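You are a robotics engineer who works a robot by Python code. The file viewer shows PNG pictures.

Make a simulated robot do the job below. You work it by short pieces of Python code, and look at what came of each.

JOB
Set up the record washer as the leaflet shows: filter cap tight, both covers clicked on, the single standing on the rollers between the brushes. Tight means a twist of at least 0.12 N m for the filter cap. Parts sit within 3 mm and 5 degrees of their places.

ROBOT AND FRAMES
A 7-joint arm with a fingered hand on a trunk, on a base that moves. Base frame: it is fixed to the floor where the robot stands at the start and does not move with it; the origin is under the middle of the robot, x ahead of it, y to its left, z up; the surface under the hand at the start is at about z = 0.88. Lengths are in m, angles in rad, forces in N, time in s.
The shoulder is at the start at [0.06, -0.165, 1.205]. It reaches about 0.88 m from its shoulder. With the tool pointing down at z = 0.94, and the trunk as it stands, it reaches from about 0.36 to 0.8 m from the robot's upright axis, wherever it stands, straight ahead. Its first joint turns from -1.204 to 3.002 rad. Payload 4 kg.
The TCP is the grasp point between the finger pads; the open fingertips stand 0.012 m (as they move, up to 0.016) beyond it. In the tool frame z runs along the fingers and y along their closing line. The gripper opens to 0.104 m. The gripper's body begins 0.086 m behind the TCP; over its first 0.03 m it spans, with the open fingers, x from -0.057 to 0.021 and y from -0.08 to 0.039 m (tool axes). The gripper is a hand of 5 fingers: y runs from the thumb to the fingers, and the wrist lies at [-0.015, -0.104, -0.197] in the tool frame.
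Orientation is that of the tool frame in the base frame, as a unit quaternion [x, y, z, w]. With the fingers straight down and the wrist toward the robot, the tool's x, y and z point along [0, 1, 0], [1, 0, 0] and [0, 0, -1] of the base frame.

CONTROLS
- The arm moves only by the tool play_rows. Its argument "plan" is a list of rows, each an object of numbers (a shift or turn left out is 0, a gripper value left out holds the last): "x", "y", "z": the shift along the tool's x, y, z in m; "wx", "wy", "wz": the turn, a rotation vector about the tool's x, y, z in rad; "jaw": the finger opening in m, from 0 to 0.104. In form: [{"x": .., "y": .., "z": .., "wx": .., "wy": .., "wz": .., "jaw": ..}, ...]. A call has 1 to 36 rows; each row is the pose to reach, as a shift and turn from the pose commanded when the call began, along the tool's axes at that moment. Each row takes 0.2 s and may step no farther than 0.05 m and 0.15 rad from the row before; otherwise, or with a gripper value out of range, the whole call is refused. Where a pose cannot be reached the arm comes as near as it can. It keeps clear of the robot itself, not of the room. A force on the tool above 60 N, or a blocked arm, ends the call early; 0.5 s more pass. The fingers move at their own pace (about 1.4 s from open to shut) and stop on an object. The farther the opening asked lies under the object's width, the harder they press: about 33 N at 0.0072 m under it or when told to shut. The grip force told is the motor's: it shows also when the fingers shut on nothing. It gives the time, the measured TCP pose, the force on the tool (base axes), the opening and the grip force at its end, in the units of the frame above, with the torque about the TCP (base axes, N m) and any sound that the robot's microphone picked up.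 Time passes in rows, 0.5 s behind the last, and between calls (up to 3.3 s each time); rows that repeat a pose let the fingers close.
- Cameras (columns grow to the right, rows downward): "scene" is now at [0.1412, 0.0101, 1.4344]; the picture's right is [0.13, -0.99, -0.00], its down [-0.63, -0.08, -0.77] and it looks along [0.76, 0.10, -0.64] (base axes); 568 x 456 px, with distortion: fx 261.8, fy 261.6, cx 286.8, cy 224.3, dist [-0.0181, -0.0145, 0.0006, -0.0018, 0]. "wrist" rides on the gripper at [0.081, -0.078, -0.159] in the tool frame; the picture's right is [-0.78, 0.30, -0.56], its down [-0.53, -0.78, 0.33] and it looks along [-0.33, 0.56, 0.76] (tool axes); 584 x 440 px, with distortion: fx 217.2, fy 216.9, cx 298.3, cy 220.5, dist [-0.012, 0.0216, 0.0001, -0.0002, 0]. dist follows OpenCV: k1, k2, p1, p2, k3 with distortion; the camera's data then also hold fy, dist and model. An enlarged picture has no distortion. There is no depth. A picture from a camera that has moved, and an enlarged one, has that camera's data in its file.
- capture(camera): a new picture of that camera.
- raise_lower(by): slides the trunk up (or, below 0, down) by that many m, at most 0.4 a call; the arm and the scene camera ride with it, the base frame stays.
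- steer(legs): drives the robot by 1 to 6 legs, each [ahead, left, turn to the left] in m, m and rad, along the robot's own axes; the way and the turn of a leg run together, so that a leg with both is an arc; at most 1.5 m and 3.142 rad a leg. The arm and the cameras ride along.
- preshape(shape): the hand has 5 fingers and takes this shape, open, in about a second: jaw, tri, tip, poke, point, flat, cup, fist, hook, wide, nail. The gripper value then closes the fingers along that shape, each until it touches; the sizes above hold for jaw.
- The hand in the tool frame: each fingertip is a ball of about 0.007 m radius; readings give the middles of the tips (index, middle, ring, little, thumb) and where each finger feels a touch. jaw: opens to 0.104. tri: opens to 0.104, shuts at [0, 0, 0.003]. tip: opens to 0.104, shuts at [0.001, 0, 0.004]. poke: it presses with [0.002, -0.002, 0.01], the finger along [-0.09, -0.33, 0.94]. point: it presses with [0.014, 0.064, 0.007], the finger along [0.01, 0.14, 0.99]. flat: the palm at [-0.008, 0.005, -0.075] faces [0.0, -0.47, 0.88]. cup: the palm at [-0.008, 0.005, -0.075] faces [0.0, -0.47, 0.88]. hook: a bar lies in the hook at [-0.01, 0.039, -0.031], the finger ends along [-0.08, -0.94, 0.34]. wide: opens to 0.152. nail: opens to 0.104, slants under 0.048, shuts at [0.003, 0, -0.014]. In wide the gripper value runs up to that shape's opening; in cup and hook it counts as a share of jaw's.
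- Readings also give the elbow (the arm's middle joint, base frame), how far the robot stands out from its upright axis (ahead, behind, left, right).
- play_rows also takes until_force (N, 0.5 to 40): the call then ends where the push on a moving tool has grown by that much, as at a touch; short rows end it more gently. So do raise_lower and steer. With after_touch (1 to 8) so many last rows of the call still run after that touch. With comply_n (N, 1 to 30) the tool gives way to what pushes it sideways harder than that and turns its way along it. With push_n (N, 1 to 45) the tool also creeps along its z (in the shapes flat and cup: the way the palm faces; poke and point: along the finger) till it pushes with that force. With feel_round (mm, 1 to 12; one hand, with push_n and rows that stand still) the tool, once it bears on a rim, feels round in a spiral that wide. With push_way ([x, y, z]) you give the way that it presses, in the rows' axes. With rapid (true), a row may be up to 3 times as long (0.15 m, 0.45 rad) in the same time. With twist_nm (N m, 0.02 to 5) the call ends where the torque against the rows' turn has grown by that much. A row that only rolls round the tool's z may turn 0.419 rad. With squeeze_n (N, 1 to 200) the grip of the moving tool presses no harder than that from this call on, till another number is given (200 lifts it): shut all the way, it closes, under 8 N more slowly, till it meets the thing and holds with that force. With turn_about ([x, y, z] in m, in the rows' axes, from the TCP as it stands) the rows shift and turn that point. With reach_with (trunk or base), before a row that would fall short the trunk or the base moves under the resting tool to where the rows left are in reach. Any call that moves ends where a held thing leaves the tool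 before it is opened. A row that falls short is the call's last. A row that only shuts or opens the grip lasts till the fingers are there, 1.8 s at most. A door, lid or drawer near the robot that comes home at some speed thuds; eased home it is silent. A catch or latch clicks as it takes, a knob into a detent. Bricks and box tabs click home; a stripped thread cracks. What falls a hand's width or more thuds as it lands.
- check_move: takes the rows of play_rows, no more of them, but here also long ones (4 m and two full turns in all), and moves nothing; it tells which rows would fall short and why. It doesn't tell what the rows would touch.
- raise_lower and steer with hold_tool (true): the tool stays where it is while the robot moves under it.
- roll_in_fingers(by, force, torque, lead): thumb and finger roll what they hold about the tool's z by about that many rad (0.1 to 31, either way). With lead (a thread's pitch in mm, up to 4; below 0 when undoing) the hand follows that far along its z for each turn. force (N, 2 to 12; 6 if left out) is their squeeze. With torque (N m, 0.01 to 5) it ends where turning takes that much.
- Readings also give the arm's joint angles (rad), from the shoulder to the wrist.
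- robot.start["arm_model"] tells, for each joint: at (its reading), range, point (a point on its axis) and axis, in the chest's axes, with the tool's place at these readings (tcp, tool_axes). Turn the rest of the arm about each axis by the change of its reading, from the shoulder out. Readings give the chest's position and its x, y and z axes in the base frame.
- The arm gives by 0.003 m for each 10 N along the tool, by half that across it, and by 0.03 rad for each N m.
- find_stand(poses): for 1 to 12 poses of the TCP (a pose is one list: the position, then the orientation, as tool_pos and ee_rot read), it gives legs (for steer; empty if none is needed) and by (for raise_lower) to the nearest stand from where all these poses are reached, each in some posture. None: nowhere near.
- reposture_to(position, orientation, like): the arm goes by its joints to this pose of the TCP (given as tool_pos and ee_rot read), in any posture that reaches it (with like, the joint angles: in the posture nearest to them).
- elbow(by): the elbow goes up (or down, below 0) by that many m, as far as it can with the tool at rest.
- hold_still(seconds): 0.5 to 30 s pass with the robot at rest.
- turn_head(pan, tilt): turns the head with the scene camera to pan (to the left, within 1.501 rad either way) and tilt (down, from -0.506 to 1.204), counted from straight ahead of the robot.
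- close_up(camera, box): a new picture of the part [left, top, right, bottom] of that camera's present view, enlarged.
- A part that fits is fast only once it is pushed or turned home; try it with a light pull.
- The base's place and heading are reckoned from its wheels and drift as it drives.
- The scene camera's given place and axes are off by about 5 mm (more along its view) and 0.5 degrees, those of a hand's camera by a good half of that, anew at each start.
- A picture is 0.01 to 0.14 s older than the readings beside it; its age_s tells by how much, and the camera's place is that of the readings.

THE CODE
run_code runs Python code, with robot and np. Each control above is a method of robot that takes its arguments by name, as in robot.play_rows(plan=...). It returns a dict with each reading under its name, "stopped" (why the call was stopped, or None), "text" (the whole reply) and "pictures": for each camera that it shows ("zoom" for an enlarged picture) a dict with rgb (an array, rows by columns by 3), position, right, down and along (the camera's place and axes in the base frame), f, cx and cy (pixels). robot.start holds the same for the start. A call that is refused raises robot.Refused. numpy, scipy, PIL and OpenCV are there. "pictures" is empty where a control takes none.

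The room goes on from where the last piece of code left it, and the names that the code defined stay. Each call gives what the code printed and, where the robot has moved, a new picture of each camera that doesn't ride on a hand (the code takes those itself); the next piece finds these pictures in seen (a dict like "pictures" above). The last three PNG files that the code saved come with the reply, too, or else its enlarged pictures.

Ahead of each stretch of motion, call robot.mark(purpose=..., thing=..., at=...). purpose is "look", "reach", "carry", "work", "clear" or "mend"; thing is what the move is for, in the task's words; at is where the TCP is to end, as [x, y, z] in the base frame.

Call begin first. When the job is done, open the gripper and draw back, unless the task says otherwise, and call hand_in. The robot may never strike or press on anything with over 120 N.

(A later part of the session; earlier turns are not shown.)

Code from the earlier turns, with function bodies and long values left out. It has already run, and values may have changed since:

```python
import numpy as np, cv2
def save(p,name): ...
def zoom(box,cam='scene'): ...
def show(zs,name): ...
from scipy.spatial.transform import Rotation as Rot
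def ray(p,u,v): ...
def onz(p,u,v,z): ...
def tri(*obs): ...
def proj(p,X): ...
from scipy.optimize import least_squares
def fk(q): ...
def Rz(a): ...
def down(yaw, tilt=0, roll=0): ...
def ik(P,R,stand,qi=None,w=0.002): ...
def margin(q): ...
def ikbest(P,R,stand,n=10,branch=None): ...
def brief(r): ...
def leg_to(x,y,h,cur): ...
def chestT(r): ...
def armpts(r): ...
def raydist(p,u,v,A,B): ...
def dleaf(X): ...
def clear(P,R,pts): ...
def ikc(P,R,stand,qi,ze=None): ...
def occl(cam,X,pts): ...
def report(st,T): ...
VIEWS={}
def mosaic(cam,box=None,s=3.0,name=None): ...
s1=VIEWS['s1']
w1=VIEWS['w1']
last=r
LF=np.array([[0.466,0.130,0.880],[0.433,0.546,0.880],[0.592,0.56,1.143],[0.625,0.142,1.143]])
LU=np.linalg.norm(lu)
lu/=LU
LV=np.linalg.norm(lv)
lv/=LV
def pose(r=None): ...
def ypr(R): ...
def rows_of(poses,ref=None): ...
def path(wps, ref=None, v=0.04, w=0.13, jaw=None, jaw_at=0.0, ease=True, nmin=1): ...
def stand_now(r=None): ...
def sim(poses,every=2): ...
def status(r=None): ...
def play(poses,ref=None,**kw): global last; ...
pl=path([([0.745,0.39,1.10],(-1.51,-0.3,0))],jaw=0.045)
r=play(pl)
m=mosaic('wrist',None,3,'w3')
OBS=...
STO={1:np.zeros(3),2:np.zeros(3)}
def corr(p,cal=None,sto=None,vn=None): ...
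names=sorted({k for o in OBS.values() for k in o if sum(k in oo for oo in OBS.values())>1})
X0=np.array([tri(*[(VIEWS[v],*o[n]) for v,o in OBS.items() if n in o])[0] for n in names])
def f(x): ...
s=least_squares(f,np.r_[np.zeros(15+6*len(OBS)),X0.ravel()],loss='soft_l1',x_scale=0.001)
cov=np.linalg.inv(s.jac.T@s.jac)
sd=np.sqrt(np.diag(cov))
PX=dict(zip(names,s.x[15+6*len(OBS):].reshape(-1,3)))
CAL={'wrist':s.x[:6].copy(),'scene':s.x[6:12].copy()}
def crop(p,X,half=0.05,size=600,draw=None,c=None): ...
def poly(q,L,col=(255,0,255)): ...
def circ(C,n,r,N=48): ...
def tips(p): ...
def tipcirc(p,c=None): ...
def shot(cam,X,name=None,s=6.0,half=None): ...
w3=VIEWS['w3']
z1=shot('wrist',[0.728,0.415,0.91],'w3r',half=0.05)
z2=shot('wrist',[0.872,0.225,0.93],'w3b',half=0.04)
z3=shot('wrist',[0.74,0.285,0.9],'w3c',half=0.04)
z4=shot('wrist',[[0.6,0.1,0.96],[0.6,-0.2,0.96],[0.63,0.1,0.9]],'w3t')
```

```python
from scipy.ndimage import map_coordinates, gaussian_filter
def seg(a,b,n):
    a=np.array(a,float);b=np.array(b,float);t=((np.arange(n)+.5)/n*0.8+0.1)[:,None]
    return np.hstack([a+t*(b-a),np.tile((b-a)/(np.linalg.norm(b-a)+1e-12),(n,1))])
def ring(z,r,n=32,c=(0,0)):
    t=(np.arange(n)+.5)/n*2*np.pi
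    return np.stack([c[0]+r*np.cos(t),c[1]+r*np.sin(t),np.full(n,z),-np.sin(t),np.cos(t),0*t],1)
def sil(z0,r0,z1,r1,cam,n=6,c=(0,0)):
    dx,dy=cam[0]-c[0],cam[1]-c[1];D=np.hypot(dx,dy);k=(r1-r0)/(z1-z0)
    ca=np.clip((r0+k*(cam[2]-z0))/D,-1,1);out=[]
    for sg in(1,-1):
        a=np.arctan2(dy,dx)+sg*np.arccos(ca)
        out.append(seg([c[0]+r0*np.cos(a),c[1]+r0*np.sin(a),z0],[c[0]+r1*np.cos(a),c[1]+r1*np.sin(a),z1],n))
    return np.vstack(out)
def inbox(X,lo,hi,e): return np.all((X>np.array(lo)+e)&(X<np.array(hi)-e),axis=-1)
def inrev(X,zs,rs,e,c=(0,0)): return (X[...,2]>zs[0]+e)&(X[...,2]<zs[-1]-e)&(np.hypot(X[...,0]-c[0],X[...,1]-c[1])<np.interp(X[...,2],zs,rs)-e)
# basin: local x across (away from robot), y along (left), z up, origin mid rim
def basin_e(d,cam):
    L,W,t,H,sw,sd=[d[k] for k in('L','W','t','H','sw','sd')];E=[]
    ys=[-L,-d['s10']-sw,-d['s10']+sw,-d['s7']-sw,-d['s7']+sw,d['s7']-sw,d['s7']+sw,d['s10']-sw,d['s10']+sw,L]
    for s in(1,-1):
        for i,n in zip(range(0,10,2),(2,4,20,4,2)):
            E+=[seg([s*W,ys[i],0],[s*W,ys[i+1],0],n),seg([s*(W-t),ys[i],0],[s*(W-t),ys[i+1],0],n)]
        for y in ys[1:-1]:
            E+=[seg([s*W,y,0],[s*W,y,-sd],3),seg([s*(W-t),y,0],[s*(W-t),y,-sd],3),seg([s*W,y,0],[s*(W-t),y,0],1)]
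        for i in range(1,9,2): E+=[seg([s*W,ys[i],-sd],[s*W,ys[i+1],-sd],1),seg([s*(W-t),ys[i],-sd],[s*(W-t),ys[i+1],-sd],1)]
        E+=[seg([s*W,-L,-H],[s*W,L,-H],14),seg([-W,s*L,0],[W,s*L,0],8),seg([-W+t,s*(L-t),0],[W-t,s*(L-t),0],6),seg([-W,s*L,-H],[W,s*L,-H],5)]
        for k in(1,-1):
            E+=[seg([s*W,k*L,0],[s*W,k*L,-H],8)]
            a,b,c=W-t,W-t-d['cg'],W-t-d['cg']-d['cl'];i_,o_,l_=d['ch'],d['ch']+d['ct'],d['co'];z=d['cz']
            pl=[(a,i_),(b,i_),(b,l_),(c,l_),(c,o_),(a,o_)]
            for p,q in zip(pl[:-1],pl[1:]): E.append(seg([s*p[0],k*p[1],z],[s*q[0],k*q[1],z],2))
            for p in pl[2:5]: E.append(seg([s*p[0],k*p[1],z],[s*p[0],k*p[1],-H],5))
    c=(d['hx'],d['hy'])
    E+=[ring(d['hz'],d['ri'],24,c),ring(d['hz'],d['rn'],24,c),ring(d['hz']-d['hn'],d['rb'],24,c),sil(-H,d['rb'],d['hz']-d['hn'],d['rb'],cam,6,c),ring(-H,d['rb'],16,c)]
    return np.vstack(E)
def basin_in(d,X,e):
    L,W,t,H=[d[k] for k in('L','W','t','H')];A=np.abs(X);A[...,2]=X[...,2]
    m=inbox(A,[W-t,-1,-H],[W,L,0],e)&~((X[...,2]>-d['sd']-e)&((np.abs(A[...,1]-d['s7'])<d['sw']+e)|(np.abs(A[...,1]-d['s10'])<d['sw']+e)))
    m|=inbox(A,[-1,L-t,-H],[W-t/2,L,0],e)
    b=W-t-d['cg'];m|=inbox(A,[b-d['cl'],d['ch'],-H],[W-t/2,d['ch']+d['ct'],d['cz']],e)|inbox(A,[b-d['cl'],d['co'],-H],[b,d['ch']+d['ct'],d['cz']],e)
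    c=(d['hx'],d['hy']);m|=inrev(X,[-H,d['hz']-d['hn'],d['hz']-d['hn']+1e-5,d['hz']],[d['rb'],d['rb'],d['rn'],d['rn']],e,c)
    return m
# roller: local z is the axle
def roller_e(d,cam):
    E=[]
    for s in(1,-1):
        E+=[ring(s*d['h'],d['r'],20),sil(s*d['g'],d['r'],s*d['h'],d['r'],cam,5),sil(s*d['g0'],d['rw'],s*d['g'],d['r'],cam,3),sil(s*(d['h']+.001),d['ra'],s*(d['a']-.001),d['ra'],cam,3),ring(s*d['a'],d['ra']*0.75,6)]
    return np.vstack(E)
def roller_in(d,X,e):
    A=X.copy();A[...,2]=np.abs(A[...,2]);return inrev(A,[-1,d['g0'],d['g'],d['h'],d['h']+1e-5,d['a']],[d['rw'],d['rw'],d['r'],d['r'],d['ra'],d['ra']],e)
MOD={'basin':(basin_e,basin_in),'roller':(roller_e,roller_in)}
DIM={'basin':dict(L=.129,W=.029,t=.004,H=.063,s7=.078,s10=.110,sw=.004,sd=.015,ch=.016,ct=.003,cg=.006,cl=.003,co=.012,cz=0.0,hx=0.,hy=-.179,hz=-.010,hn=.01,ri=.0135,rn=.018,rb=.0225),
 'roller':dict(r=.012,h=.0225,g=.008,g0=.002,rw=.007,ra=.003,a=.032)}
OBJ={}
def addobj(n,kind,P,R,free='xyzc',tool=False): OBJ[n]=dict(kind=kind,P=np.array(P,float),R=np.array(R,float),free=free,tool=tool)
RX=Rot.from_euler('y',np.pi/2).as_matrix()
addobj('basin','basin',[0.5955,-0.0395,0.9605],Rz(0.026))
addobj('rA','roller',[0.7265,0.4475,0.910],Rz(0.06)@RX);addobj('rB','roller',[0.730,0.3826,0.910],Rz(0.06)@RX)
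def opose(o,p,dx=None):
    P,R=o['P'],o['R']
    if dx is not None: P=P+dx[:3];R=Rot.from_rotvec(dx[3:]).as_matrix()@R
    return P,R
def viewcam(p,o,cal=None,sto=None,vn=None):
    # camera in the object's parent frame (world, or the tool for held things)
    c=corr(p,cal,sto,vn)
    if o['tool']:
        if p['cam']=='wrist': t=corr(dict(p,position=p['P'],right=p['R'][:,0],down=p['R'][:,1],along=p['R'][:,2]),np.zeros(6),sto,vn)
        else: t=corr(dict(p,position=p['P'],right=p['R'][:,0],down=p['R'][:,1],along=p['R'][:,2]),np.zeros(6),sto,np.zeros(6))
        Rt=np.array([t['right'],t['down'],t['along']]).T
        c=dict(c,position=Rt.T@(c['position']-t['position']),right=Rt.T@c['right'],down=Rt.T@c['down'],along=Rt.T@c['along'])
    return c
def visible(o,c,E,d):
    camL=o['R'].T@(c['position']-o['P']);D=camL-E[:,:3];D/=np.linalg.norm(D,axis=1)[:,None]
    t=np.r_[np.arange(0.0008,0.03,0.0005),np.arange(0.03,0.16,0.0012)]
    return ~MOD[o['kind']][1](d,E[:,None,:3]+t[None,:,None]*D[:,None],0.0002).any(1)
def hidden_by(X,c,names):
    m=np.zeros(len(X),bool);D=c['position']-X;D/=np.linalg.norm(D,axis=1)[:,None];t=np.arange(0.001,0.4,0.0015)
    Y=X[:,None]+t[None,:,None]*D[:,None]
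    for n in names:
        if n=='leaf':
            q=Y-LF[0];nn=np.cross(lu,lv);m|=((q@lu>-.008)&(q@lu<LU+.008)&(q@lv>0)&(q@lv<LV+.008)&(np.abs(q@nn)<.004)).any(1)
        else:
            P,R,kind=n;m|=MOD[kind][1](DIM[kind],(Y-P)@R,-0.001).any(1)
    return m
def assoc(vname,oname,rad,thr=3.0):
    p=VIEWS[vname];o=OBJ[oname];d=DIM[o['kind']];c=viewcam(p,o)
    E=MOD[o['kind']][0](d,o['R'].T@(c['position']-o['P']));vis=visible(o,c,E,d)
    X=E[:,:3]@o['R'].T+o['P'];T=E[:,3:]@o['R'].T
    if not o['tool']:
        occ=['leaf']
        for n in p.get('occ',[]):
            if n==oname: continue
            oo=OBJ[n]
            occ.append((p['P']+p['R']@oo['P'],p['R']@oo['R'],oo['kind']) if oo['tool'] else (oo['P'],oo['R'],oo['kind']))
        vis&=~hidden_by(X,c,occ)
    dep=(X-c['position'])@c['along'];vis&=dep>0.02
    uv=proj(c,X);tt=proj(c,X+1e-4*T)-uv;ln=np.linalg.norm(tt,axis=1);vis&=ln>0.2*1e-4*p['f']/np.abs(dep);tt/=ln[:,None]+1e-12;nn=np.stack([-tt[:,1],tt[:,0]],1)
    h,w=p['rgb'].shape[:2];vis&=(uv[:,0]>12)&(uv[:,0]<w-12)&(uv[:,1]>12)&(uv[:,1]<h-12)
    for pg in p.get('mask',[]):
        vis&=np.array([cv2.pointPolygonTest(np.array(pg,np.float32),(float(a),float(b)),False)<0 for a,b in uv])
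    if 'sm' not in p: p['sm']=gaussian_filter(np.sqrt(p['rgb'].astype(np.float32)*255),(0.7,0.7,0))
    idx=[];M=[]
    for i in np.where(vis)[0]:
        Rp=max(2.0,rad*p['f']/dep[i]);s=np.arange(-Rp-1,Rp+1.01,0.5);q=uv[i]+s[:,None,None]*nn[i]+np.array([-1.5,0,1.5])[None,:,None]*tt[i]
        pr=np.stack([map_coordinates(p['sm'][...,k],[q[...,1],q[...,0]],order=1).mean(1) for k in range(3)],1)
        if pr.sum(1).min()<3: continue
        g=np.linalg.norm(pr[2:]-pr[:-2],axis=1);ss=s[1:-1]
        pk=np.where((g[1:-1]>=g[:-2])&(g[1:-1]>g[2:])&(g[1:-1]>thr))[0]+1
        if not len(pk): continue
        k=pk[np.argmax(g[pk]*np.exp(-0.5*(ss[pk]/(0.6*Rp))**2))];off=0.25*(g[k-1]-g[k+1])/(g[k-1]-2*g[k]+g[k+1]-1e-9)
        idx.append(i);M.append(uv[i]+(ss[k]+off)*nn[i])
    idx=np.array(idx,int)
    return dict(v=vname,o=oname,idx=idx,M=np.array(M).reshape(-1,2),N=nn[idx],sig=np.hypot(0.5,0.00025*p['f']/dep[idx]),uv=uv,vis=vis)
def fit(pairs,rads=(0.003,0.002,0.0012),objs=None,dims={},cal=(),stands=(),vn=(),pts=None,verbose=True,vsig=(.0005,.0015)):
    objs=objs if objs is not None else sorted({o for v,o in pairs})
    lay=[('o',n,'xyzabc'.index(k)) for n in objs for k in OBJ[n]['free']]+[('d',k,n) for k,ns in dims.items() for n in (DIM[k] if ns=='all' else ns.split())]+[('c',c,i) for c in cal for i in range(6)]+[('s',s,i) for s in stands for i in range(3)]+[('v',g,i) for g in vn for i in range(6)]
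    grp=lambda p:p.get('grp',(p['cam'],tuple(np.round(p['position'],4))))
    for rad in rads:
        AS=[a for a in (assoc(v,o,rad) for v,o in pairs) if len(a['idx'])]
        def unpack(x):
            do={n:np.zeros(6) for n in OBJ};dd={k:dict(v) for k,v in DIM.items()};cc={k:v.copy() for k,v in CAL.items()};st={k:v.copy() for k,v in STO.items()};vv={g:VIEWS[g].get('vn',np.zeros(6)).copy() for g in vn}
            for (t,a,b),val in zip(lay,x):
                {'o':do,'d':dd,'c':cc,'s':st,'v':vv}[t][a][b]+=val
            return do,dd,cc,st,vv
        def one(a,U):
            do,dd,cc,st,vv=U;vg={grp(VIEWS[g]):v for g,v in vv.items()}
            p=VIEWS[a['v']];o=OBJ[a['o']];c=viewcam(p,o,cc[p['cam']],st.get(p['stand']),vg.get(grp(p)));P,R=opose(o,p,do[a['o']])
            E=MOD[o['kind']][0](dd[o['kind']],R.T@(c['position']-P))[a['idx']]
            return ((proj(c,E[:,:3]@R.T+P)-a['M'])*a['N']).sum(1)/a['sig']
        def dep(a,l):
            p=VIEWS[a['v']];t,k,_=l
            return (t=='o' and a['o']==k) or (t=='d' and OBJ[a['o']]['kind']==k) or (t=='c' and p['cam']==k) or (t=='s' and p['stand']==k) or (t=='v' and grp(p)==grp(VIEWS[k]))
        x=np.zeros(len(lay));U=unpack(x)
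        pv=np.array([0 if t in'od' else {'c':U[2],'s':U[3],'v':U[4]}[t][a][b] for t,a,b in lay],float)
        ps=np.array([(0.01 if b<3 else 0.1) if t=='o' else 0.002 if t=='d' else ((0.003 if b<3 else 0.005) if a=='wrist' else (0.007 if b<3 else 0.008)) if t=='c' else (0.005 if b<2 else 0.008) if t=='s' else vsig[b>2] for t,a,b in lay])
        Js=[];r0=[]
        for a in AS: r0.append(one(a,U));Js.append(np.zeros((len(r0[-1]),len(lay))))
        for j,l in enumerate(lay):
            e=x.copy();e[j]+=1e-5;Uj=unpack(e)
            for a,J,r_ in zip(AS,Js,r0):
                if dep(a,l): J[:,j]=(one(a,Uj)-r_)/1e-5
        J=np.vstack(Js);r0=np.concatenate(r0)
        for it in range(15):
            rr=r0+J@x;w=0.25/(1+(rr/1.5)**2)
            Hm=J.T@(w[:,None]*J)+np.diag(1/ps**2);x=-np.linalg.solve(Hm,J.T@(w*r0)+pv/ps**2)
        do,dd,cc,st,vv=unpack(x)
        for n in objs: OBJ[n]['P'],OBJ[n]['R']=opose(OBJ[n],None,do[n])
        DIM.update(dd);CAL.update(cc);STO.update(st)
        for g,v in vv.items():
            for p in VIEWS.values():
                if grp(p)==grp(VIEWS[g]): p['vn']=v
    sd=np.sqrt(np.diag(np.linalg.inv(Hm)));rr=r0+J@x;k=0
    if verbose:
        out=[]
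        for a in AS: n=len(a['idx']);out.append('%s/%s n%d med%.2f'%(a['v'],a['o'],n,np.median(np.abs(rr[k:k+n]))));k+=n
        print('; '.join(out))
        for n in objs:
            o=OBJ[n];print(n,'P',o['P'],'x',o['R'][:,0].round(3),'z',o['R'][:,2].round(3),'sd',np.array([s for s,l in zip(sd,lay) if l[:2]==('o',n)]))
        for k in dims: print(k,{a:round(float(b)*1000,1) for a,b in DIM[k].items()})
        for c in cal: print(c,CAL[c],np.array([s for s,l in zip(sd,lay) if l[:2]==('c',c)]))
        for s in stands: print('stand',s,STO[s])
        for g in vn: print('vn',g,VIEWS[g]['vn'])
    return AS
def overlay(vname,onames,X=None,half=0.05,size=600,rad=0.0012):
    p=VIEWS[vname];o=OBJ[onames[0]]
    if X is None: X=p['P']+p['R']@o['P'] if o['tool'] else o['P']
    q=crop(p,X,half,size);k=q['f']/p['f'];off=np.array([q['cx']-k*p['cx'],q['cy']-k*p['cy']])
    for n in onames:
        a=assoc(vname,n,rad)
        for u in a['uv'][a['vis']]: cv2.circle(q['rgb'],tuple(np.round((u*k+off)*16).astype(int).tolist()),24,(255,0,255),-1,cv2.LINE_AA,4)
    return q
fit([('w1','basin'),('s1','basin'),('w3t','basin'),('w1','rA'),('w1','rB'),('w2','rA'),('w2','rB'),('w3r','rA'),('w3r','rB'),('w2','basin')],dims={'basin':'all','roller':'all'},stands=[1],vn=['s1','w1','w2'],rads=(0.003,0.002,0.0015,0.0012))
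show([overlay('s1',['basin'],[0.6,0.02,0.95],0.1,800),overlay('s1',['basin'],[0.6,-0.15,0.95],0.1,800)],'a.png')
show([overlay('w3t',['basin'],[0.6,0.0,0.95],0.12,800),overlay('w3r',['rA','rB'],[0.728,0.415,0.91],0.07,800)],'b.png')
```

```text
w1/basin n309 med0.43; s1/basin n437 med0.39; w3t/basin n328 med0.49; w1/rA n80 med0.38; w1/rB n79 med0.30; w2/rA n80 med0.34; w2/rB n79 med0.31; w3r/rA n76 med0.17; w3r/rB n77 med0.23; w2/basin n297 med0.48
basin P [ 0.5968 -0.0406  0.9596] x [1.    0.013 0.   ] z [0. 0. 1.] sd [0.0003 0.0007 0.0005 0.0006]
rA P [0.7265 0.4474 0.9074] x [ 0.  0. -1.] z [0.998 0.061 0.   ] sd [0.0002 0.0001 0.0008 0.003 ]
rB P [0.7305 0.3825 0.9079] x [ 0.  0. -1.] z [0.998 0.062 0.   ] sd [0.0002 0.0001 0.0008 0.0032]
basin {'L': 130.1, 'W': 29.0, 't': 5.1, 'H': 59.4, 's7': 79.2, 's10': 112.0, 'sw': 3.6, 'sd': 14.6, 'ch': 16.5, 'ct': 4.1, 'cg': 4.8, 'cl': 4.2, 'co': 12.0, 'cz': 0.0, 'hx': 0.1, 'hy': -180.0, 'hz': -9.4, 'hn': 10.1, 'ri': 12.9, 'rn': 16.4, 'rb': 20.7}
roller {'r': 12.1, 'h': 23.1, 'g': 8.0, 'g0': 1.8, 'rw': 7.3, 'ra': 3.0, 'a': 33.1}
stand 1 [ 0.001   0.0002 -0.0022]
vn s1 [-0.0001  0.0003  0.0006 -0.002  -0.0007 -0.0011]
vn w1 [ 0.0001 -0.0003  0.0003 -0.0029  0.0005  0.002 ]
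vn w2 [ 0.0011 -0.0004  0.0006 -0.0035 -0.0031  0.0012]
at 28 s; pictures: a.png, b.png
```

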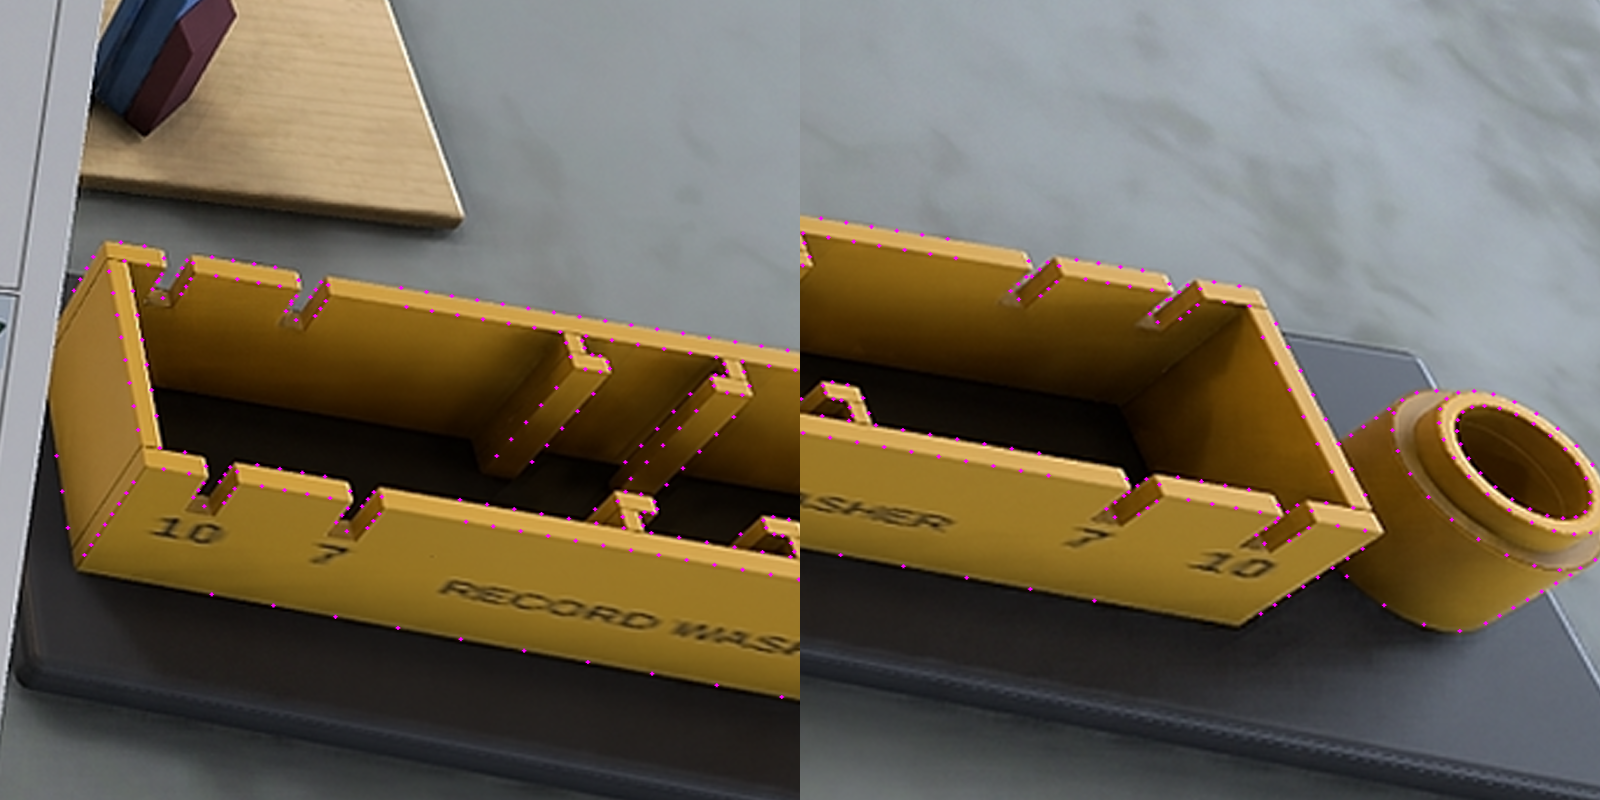

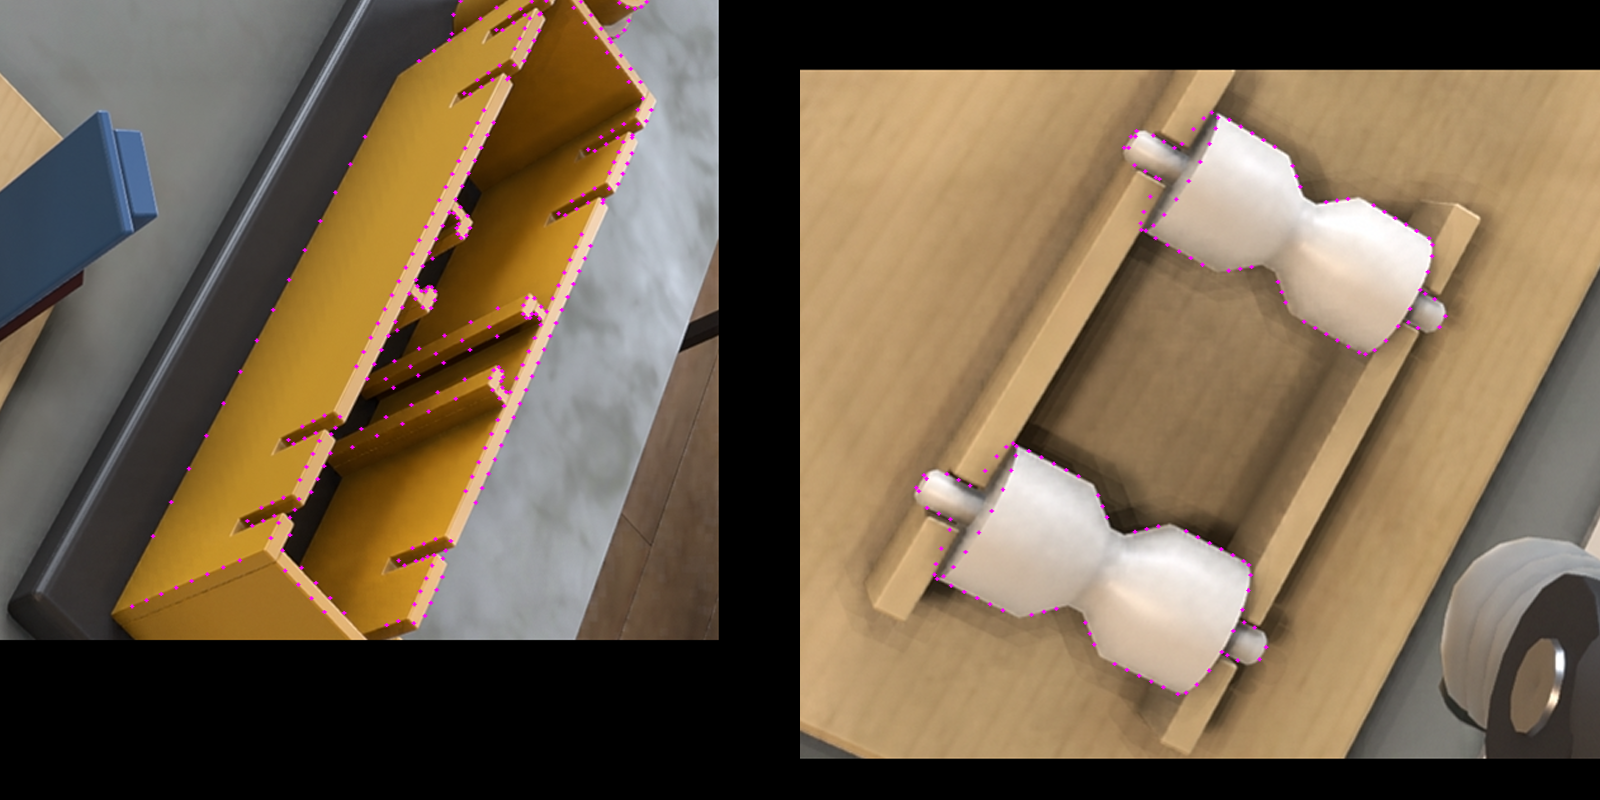

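```python
LF=np.array([[0.469,0.125,0.886],[0.436,0.544,0.886],[0.585,0.555,1.148],[0.617,0.137,1.148]])
lu=LF[1]-LF[0];LU=np.linalg.norm(lu);lu/=LU;lv=LF[3]-LF[0];lv-=lu*(lv@lu);LV=np.linalg.norm(lv);lv/=LV
aR=(0.061-np.pi/2,-0.3,0);Rg=down(*aR)
gB=OBJ['rB']['P']-Rg@[0,0,0.003]
pl=path([(gB+[0,0,0.05],aR)],jaw=0.036)
sim(pl+path([(gB,aR)],ref=pl[-1][:2]),3)
r=play(pl);print(r['fingertips'])
m=shot('wrist',[[0.728,0.415,0.91],last['tool_pos']],'w4r',half=0.045);save(m,'a.png')
m=shot('wrist',[[0.6,0.1,0.96],[0.6,-0.2,0.96],[0.63,0.1,0.9],[0.76,0.3,0.9],[0.87,0.22,0.9],[0.87,0.32,0.9]],'w4',s=4);save(m,'b.png')
```

```text
0 [0.742 0.391 1.085] e0.0000 [ 1.38  0.95 -1.61  1.4  -1.84  1.64 -0.6 ] [0.54 0.18 1.37] m0.36 [0.155 0.081]
3 [0.733 0.384 0.992] e0.0000 [ 1.23  0.9  -1.66  1.31 -1.89  1.46 -0.58] [0.54 0.19 1.34] m0.54 [0.086 0.085]
6 [0.731 0.382 0.944] e0.0000 [ 1.15  0.85 -1.67  1.22 -1.91  1.37 -0.59] [0.54 0.2  1.31] m0.64 [0.053 0.079]
8 [0.731 0.382 0.911] e0.0000 [ 1.1   0.79 -1.68  1.12 -1.92  1.31 -0.61] [0.53 0.21 1.3 ] m0.70 [0.031 0.08 ]
stop: None | t 29.3 P [0.7299 0.3793 0.9626] ypr [-1.51  -0.299 -0.001] F [-0.4, -0.2, 0.3] T [-0.02, -0.01, 0.03] gap 0.0342 grip 0.1
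   q [1.199, 0.883, -1.684, 1.281, -1.902, 1.405, -0.578] elbow [0.5344, 0.1933, 1.3262] chest z 1.4123 clear [0.066 0.082]
    ["joints allow a turn about the tool's z of: [1.222, -3.84]"]
[[-0.0004, 0.0249, 0.0039], [-0.009, -0.0046, -0.0467], [-0.0249, -0.0072, -0.0548], [-0.0363, -0.0078, -0.0619], [0.0007, -0.0256, 0.0032]]
at 29 s; pictures: scene, a.png, b.png
```

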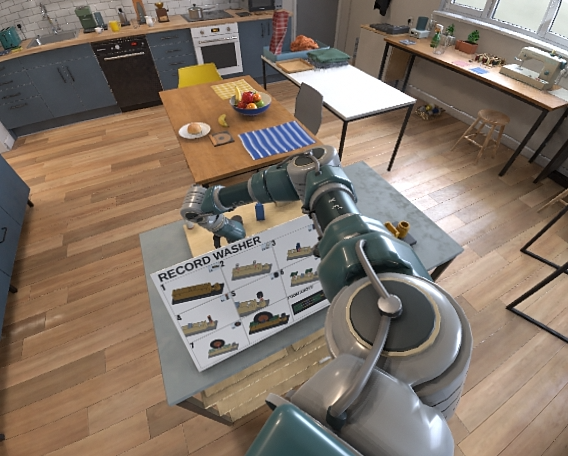

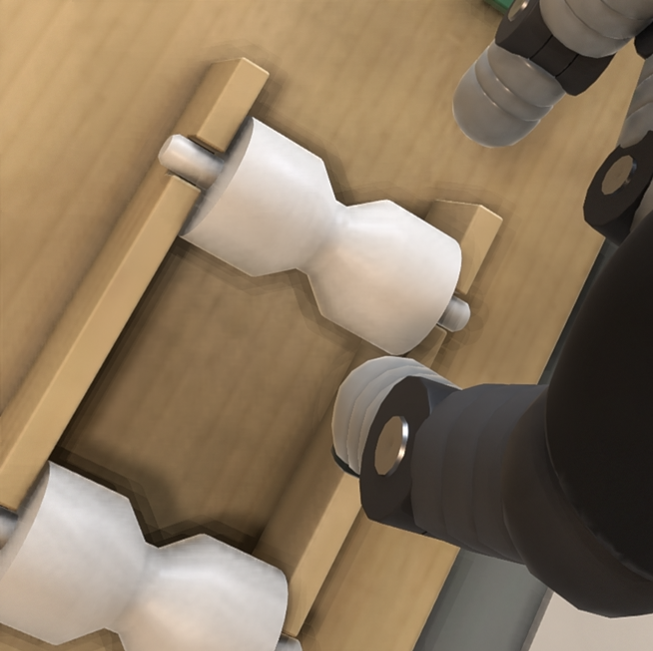

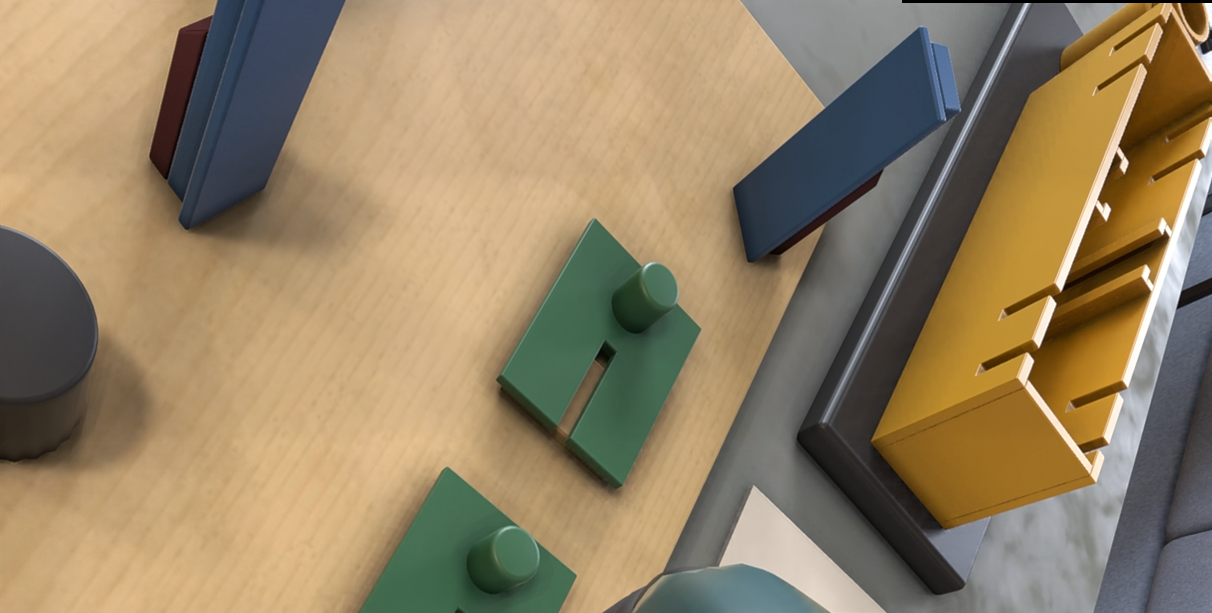

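```python
def truepose(v):
    p=VIEWS[v];t=corr(dict(p,position=p['P'],right=p['R'][:,0],down=p['R'][:,1],along=p['R'][:,2]),np.zeros(6))
    return t['position'],np.array([t['right'],t['down'],t['along']]).T
PAIRS=[('w1','basin'),('s1','basin'),('w3t','basin'),('w1','rA'),('w1','rB'),('w2','rA'),('w2','rB'),('w3r','rA'),('w3r','rB'),('w2','basin'),('w4r','rA'),('w4r','rB'),('w4','basin'),('s2','basin')]
fit([('w4r','rA'),('w4r','rB'),('w4','basin')],objs=[],vn=['w4r'],rads=(0.004,0.003,0.002),vsig=(.002,.004))
fit(PAIRS,dims={'basin':'all','roller':'all'},stands=[1],cal=['wrist','scene'],vn=['s1','s2','w1','w2','w3r','w4r'],rads=(0.002,0.0015,0.0012),vsig=(.0007,.002))
Pt,Rt=truepose('w4r');print(Pt,ypr(Rt),'roller in tool',Rt.T@(OBJ['rB']['P']-Pt))
p=VIEWS['w4r'];q=overlay('w4r',['rA','rB'],[0.728,0.39,0.93],0.055,800)
c=corr(p)
for t in Pt+np.array(p['read']['fingertips'])[[0,4]]@Rt.T: poly(q,circ(t,t-c['position'],0.007),(0,255,0))
show([q,overlay('w4',['basin'],[0.6,0.0,0.95],0.12,800)],'a.png')
```

```text
w4r/rA n35 med0.70; w4r/rB n78 med0.36; w4/basin n321 med0.54
vn w4r [ 0.0019  0.0004 -0.0012  0.0013  0.0007 -0.0029]
w1/basin n296 med0.46; s1/basin n432 med0.42; w3t/basin n329 med0.31; w1/rA n79 med0.39; w1/rB n79 med0.26; w2/rA n80 med0.34; w2/rB n80 med0.32; w3r/rA n77 med0.19; w3r/rB n76 med0.21; w2/basin n289 med0.45; w4r/rA n34 med0.17; w4r/rB n78 med0.20; w4/basin n320 med0.32; s2/basin n141 med0.39
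basin P [ 0.5947 -0.0401  0.9597] x [1.    0.014 0.   ] z [0. 0. 1.] sd [0.0017 0.0015 0.0026 0.0036]
rA P [0.7231 0.4467 0.9097] x [ 0.  0. -1.] z [0.998 0.062 0.   ] sd [0.0009 0.0009 0.0027 0.0046]
rB P [0.7273 0.3821 0.9098] x [ 0.  0. -1.] z [0.998 0.064 0.   ] sd [0.0009 0.0008 0.0027 0.0045]
basin {'L': 129.5, 'W': 28.9, 't': 5.1, 'H': 59.4, 's7': 78.9, 's10': 111.6, 'sw': 3.5, 'sd': 18.2, 'ch': 16.4, 'ct': 4.1, 'cg': 4.7, 'cl': 4.2, 'co': 11.9, 'cz': 0.1, 'hx': 0.1, 'hy': -179.6, 'hz': -9.8, 'hn': 10.1, 'ri': 12.9, 'rn': 16.3, 'rb': 20.6}
roller {'r': 12.0, 'h': 22.9, 'g': 8.0, 'g0': 1.8, 'rw': 7.3, 'ra': 3.0, 'a': 33.0}
wrist [ 0.0023  0.0018  0.0036 -0.0026 -0.0018 -0.0029] [0.0017 0.001  0.002  0.0022 0.0016 0.0032]
scene [ 0.0013 -0.0049 -0.0091  0.0017  0.0019  0.0011] [0.0022 0.0023 0.0027 0.0024 0.0033 0.0031]
stand 1 [-0.0011 -0.0006 -0.0008]
vn s1 [-0.0001 -0.0001  0.0001 -0.0002  0.0002 -0.0009]
vn s2 [ 0.0001  0.0001  0.      0.0001 -0.0004  0.0007]
vn w1 [ 0.      0.0001 -0.0002 -0.0002 -0.      0.0005]
vn w2 [ 0.0001 -0.0001  0.     -0.0008 -0.0009  0.0007]
vn w3r [-0.0009 -0.0005  0.0008  0.0013  0.0006  0.0005]
vn w4r [ 0.0007  0.0006 -0.0007  0.0003 -0.0012 -0.0016]
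[0.7306 0.3799 0.9619] [-1.5115 -0.2996  0.0003] roller in tool [-0.0032  0.0131  0.0505]
at 29 s; pictures: a.png
```

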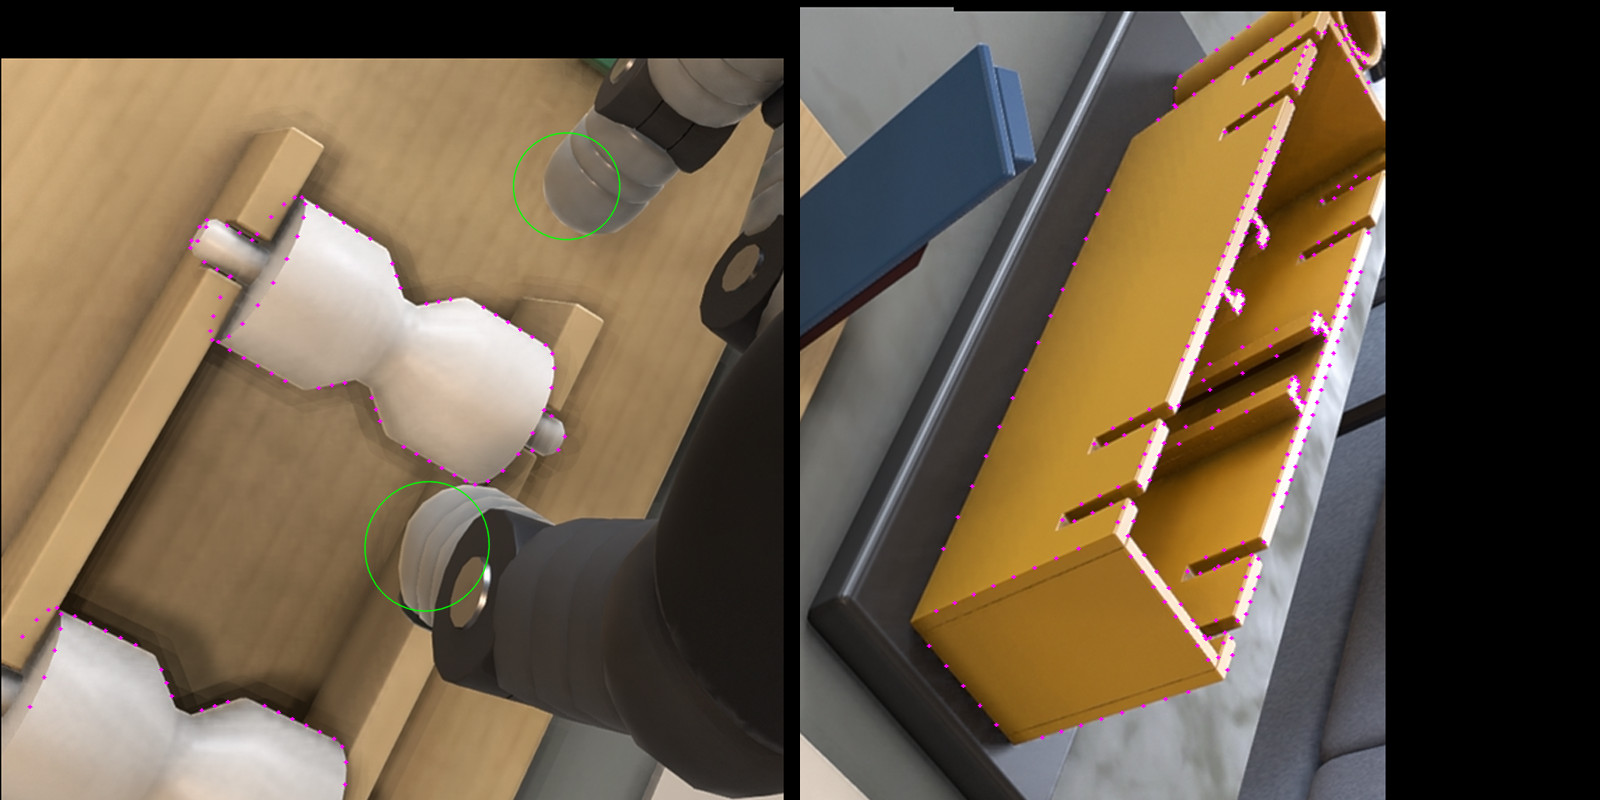

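```python
import inspect
EXTRA=[(np.array([-1,0,0,0,-0.191,0.0346]),0.0007,0.0006),(np.array([0,-1,0.18,0.197,0,0.0024]),-0.0019,0.0008)]
def fit(pairs,rads=(0.003,0.002,0.0012),objs=None,dims={},cal=(),stands=(),vn=(),verbose=True,vsig=(.0007,.002),osig=(0.01,0.1)):
    objs=objs if objs is not None else sorted({o for v,o in pairs})
    lay=[('o',n,'xyzabc'.index(k)) for n in objs for k in OBJ[n]['free']]+[('d',k,n) for k,ns in dims.items() for n in (DIM[k] if ns=='all' else ns.split())]+[('c',c,i) for c in cal for i in range(6)]+[('s',s,i) for s in stands for i in range(3)]+[('v',g,i) for g in vn for i in range(6)]
    grp=lambda p:p.get('grp',(p['cam'],tuple(np.round(p['position'],4))))
    for rad in rads:
        AS=[a for a in (assoc(v,o,rad) for v,o in pairs) if len(a['idx'])]
        def unpack(x):
            do={n:np.zeros(6) for n in OBJ};dd={k:dict(v) for k,v in DIM.items()};cc={k:v.copy() for k,v in CAL.items()};st={k:v.copy() for k,v in STO.items()};vv={g:VIEWS[g].get('vn',np.zeros(6)).copy() for g in vn}
            for (t,a,b),val in zip(lay,x):
                {'o':do,'d':dd,'c':cc,'s':st,'v':vv}[t][a][b]+=val
            return do,dd,cc,st,vv
        def one(a,U):
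            do,dd,cc,st,vv=U;vg={grp(VIEWS[g]):v for g,v in vv.items()}
            p=VIEWS[a['v']];o=OBJ[a['o']];c=viewcam(p,o,cc[p['cam']],st.get(p['stand']),vg.get(grp(p)));P,R=opose(o,p,do[a['o']])
            E=MOD[o['kind']][0](dd[o['kind']],R.T@(c['position']-P))[a['idx']]
            return ((proj(c,E[:,:3]@R.T+P)-a['M'])*a['N']).sum(1)/a['sig']
        def dep(a,l):
            p=VIEWS[a['v']];t,k,_=l
            return (t=='o' and a['o']==k) or (t=='d' and OBJ[a['o']]['kind']==k) or (t=='c' and p['cam']==k) or (t=='s' and p['stand']==k) or (t=='v' and grp(p)==grp(VIEWS[k]))
        x=np.zeros(len(lay));U=unpack(x)
        pv=np.array([0 if t in'od' else {'c':U[2],'s':U[3],'v':U[4]}[t][a][b] for t,a,b in lay],float)
        ps=np.array([osig[b>2] if t=='o' else 0.002 if t=='d' else ((0.003 if b<3 else 0.005) if a=='wrist' else (0.007 if b<3 else 0.008)) if t=='c' else (0.005 if b<2 else 0.008) if t=='s' else vsig[b>2] for t,a,b in lay])
        Js=[];r0=[]
        for a in AS: r0.append(one(a,U));Js.append(np.zeros((len(r0[-1]),len(lay))))
        for j,l in enumerate(lay):
            e=x.copy();e[j]+=1e-5;Uj=unpack(e)
            for a,J,r_ in zip(AS,Js,r0):
                if dep(a,l): J[:,j]=(one(a,Uj)-r_)/1e-5
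        J=np.vstack(Js);r0=np.concatenate(r0)
        H0=np.diag(1/ps**2);g0=pv/ps**2
        if 'wrist' in cal:
            j0=lay.index(('c','wrist',0))
            for co,tg,sg in EXTRA:
                row=np.zeros(len(lay));row[j0:j0+6]=co/sg;H0=H0+np.outer(row,row);g0=g0+row*(co@CAL['wrist']-tg)/sg
        for it in range(15):
            rr=r0+J@x;w=0.25/(1+(rr/1.5)**2)
            Hm=J.T@(w[:,None]*J)+H0;x=-np.linalg.solve(Hm,J.T@(w*r0)+g0)
        do,dd,cc,st,vv=unpack(x)
        for n in objs: OBJ[n]['P'],OBJ[n]['R']=opose(OBJ[n],None,do[n])
        DIM.update(dd);CAL.update(cc);STO.update(st)
        for g,v in vv.items():
            for p in VIEWS.values():
                if grp(p)==grp(VIEWS[g]): p['vn']=v
    sd=np.sqrt(np.diag(np.linalg.inv(Hm)));rr=r0+J@x;k=0
    if verbose:
        out=[]
        for a in AS: n=len(a['idx']);out.append('%s/%s n%d %.2f'%(a['v'],a['o'],n,np.median(np.abs(rr[k:k+n]))));k+=n
        print('; '.join(out))
        for n in objs:
            o=OBJ[n];print(n,'P',o['P'],'x',o['R'][:,0].round(3),'z',o['R'][:,2].round(3),'sd',np.array([s for s,l in zip(sd,lay) if l[:2]==('o',n)]))
        for k in dims: print(k,{a:round(float(b)*1000,1) for a,b in DIM[k].items()})
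        for c in cal: print(c,CAL[c],np.array([s for s,l in zip(sd,lay) if l[:2]==('c',c)]))
        for s in stands: print('stand',s,STO[s])
        for g in vn: print('vn',g,VIEWS[g]['vn'])
    return AS
VNS=['s1','s2','w1','w2','w3r','w4r']
fit(PAIRS,dims={'basin':'all','roller':'all'},stands=[1],cal=['wrist','scene'],vn=VNS,rads=(0.0015,0.0012))
Pt,Rt=truepose('w4r');print(Pt,ypr(Rt),'roller in tool',Rt.T@(OBJ['rB']['P']-Pt))
```

```text
w1/basin n284 0.45; s1/basin n430 0.39; w3t/basin n328 0.32; w1/rA n79 0.38; w1/rB n79 0.27; w2/rA n80 0.35; w2/rB n80 0.33; w3r/rA n77 0.20; w3r/rB n76 0.20; w2/basin n275 0.45; w4r/rA n34 0.20; w4r/rB n78 0.20; w4/basin n319 0.35; s2/basin n136 0.35
basin P [ 0.5955 -0.0394  0.9563] x [1.    0.014 0.   ] z [0. 0. 1.] sd [0.0017 0.0014 0.0015 0.0036]
rA P [0.7237 0.4476 0.9062] x [ 0.  0. -1.] z [0.998 0.063 0.   ] sd [0.0007 0.0007 0.0015 0.0046]
rB P [0.7279 0.3829 0.9063] x [ 0.  0. -1.] z [0.998 0.064 0.   ] sd [0.0007 0.0006 0.0015 0.0045]
basin {'L': 129.6, 'W': 28.9, 't': 5.1, 'H': 59.4, 's7': 79.0, 's10': 111.6, 'sw': 3.5, 'sd': 18.8, 'ch': 16.4, 'ct': 4.1, 'cg': 4.7, 'cl': 4.2, 'co': 11.9, 'cz': 0.1, 'hx': 0.1, 'hy': -179.6, 'hz': -9.8, 'hn': 10.1, 'ri': 12.9, 'rn': 16.3, 'rb': 20.6}
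roller {'r': 12.0, 'h': 23.0, 'g': 8.0, 'g0': 1.8, 'rw': 7.3, 'ra': 3.0, 'a': 33.0}
wrist [-0.0002  0.0023  0.006  -0.0023 -0.0018 -0.0032] [0.0006 0.0007 0.0014 0.0022 0.0016 0.0032]
scene [ 0.0007 -0.003  -0.007   0.0015  0.0014  0.0011] [0.0021 0.002  0.0024 0.0024 0.0032 0.0031]
stand 1 [-0.0007 -0.0006 -0.0007]
vn s1 [-0.     -0.0001  0.     -0.0002  0.0004 -0.0009]
vn s2 [ 0.0001  0.0001  0.0001  0.     -0.0006  0.0008]
vn w1 [ 0.      0.0001 -0.0001 -0.0001  0.      0.0005]
vn w2 [ 0.0003 -0.0001  0.0001 -0.0008 -0.0013  0.0008]
vn w3r [-0.001  -0.0005  0.0007  0.0014  0.0007  0.0005]
vn w4r [ 0.0006  0.0006 -0.0008  0.0004 -0.0011 -0.0017]
[0.7305 0.3799 0.9618] [-1.5116 -0.2997  0.0002] roller in tool [-0.0025  0.0133  0.054 ]
at 29 s; pictures: none, as the robot has not moved
```

```python
aR=(0.063-np.pi/2,-0.3,0);Rg=down(*aR)
gB=OBJ['rB']['P']+[0,0,0.001]-Rg@[0,0,0.003]
ref=truepose('w4r')
pl=path([(gB+[0,0,0.025],aR),(gB,aR)],ref=ref,v=0.02)
r=play(pl,ref,until_force=5)
m=shot('wrist',[last['tool_pos']],'w5r',half=0.035);save(m,'a.png');print(r['fingertips'])
fit([('w5r','rB')],objs=[],vn=['w5r'],rads=(0.003,0.002,0.0012),vsig=(.002,.003))
Pt,Rt=truepose('w5r');print(Pt,ypr(Rt),'roller in tool',Rt.T@(OBJ['rB']['P']-Pt))
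```

```text
stop: None | t 31.7 P [0.7287 0.3823 0.9101] ypr [-1.501 -0.302 -0.008] F [-0.4, -0.5, 0.3] T [-0.01, -0.01, 0.0] gap 0.0342 grip 0.2
   q [1.114, 0.805, -1.696, 1.152, -1.92, 1.307, -0.599] elbow [0.5324, 0.2151, 1.2988] chest z 1.4123 clear [0.031 0.079]
    ["joints allow a turn about the tool's z of: [0.873, -3.491]"]
[[-0.0004, 0.0249, 0.0039], [-0.009, -0.0046, -0.0467], [-0.0249, -0.0072, -0.0548], [-0.0363, -0.0078, -0.0619], [0.0007, -0.0256, 0.0032]]
w5r/rB n60 0.11
vn w5r [-0.0006 -0.0013  0.001   0.     -0.0003 -0.0003]
[0.7281 0.381  0.9111] [-1.5013 -0.3016 -0.0073] roller in tool [-0.0001 -0.0005  0.0052]
at 32 s; pictures: scene, a.png
```

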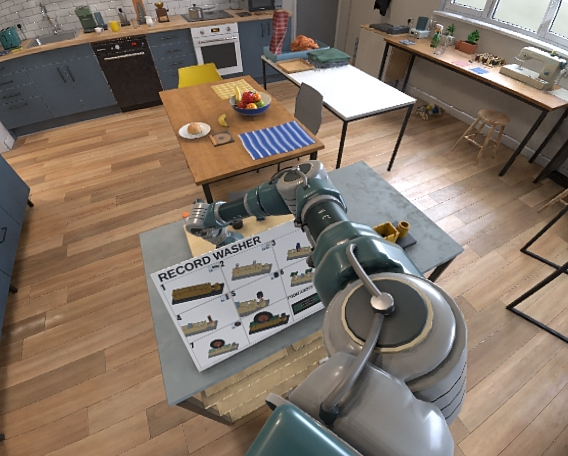

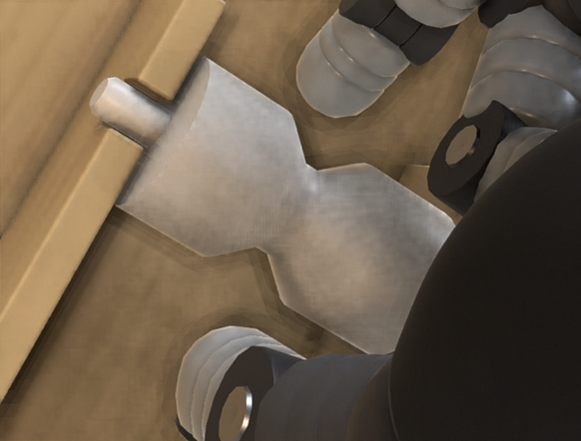

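```python
def rows(plan,**kw):
    global last
    r=robot.play_rows(plan=plan,**kw);last=r;status(r);return r
r=rows([{'jaw':0.0}],squeeze_n=10);print(r['fingertips'])
m=shot('wrist',[last['tool_pos']],'w6r',half=0.035)
Pt,Rt=pose();addobj('h','roller',Rt.T@(OBJ['rB']['P']-Pt),Rt.T@OBJ['rB']['R'],free='xyzbc',tool=True)
fit([('w6r','h')],rads=(0.003,0.002,0.0012))
show([overlay('w6r',['h'],half=0.04,size=800)],'a.png')
```

```text
stop: None | t 33.0 P [0.7278 0.3825 0.9102] ypr [-1.501 -0.302 -0.006] F [0.0, 0.0, 0.0] T [-0.01, -0.01, 0.01] gap 0.011 grip 9.5
   q [1.114, 0.805, -1.696, 1.152, -1.92, 1.307, -0.599] elbow [0.5324, 0.2151, 1.2988] chest z 1.4123 clear [0.031 0.078]
    ['mean force: [-0.16, 0.28, -0.05]', 'touch: [[0.0012, 0.0081, 0.0037], -, -, -, [-0.0005, -0.0083, 0.0034]]', "joints allow a turn about the tool's z of: [0.873, -3.491]"]
[[0.0011, 0.0119, 0.0039], [-0.009, -0.0034, -0.0489], [-0.0248, -0.0066, -0.0567], [-0.0359, -0.0084, -0.0623], [0.0004, -0.0122, 0.0035]]
w6r/h n50 0.30
h P [0.     0.0003 0.0024] x [-0.01   0.297  0.955] z [1.    0.001 0.011] sd [0.0005 0.0006 0.0012 0.0192 0.0104]
at 33 s; pictures: scene, a.png
```

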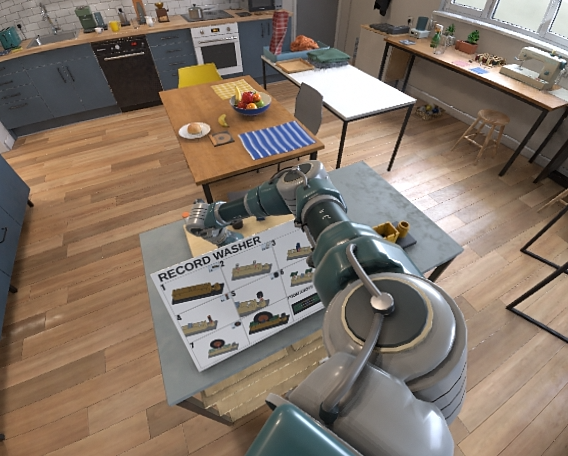

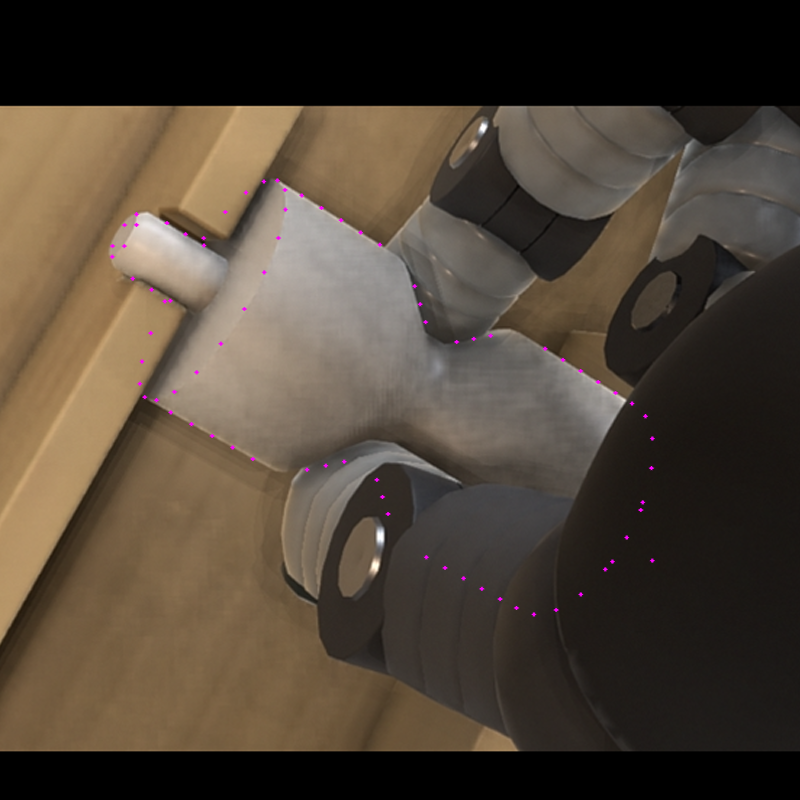

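```python
def B(x,y,z): o=OBJ['basin'];return o['P']+o['R']@[x,y,z]
byaw=lambda: np.arctan2(OBJ['basin']['R'][1,0],OBJ['basin']['R'][0,0])
aS=(byaw()-np.pi/2,-0.3,0)
P0=pose()[0]
hov=B(0,-0.079,0.022)-down(*aS)@OBJ['h']['P']
pl=path([(P0+[0,0,0.045],tuple(ypr(pose()[1]))),([0.735,0.31,1.02],aR),([0.715,0.10,1.045],aR),([0.62,-0.09,1.03],aS),(hov,aS)],v=0.04)
print(len(pl));sim(pl)
```

```text
18
0 [0.728 0.382 0.93 ] e0.0000 [ 1.14  0.83 -1.69  1.19 -1.91  1.34 -0.6 ] [0.54 0.21 1.31] m0.67 [0.043 0.076]
2 [0.732 0.354 0.997] e0.0000 [ 1.24  0.97 -1.67  1.36 -1.89  1.45 -0.61] [0.53 0.16 1.34] m0.56 [0.089 0.08 ]
4 [0.734 0.284 1.026] e0.0000 [ 1.27  1.15 -1.66  1.44 -1.89  1.45 -0.71] [0.51 0.11 1.36] m0.56 [0.108 0.07 ]
6 [0.729 0.208 1.038] e0.0000 [ 1.27  1.32 -1.67  1.48 -1.89  1.4  -0.83] [0.48 0.07 1.38] m0.60 [0.112 0.055]
8 [0.72  0.131 1.044] e0.0000 [ 1.25  1.47 -1.68  1.48 -1.87  1.33 -0.97] [0.44 0.03 1.39] m0.67 [0.11  0.049]
10 [0.703 0.056 1.044] e0.0000 [ 1.23  1.59 -1.7   1.44 -1.84  1.24 -1.11] [0.41 0.01 1.41] m0.77 [0.108 0.066]
12 [ 0.669 -0.014  1.041] e0.0000 [ 1.2   1.71 -1.75  1.42 -1.8   1.13 -1.21] [ 0.38 -0.01  1.42] m0.81 [0.129 0.112]
14 [ 0.628 -0.079  1.033] e0.0000 [ 1.17  1.82 -1.84  1.39 -1.73  1.   -1.32] [ 0.35 -0.03  1.43] m0.73 [0.171 0.163]
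16 [ 0.601 -0.114  0.992] e0.0000 [ 1.15  1.79 -2.01  1.29 -1.64  0.81 -1.38] [ 0.35 -0.02  1.43] m0.56 [0.189 0.182]
17 [ 0.597 -0.119  0.981] e0.0000 [ 1.14  1.77 -2.05  1.27 -1.61  0.76 -1.39] [ 0.36 -0.02  1.42] m0.51 [0.191 0.184]
at 33 s; pictures: none, as the robot has not moved
```

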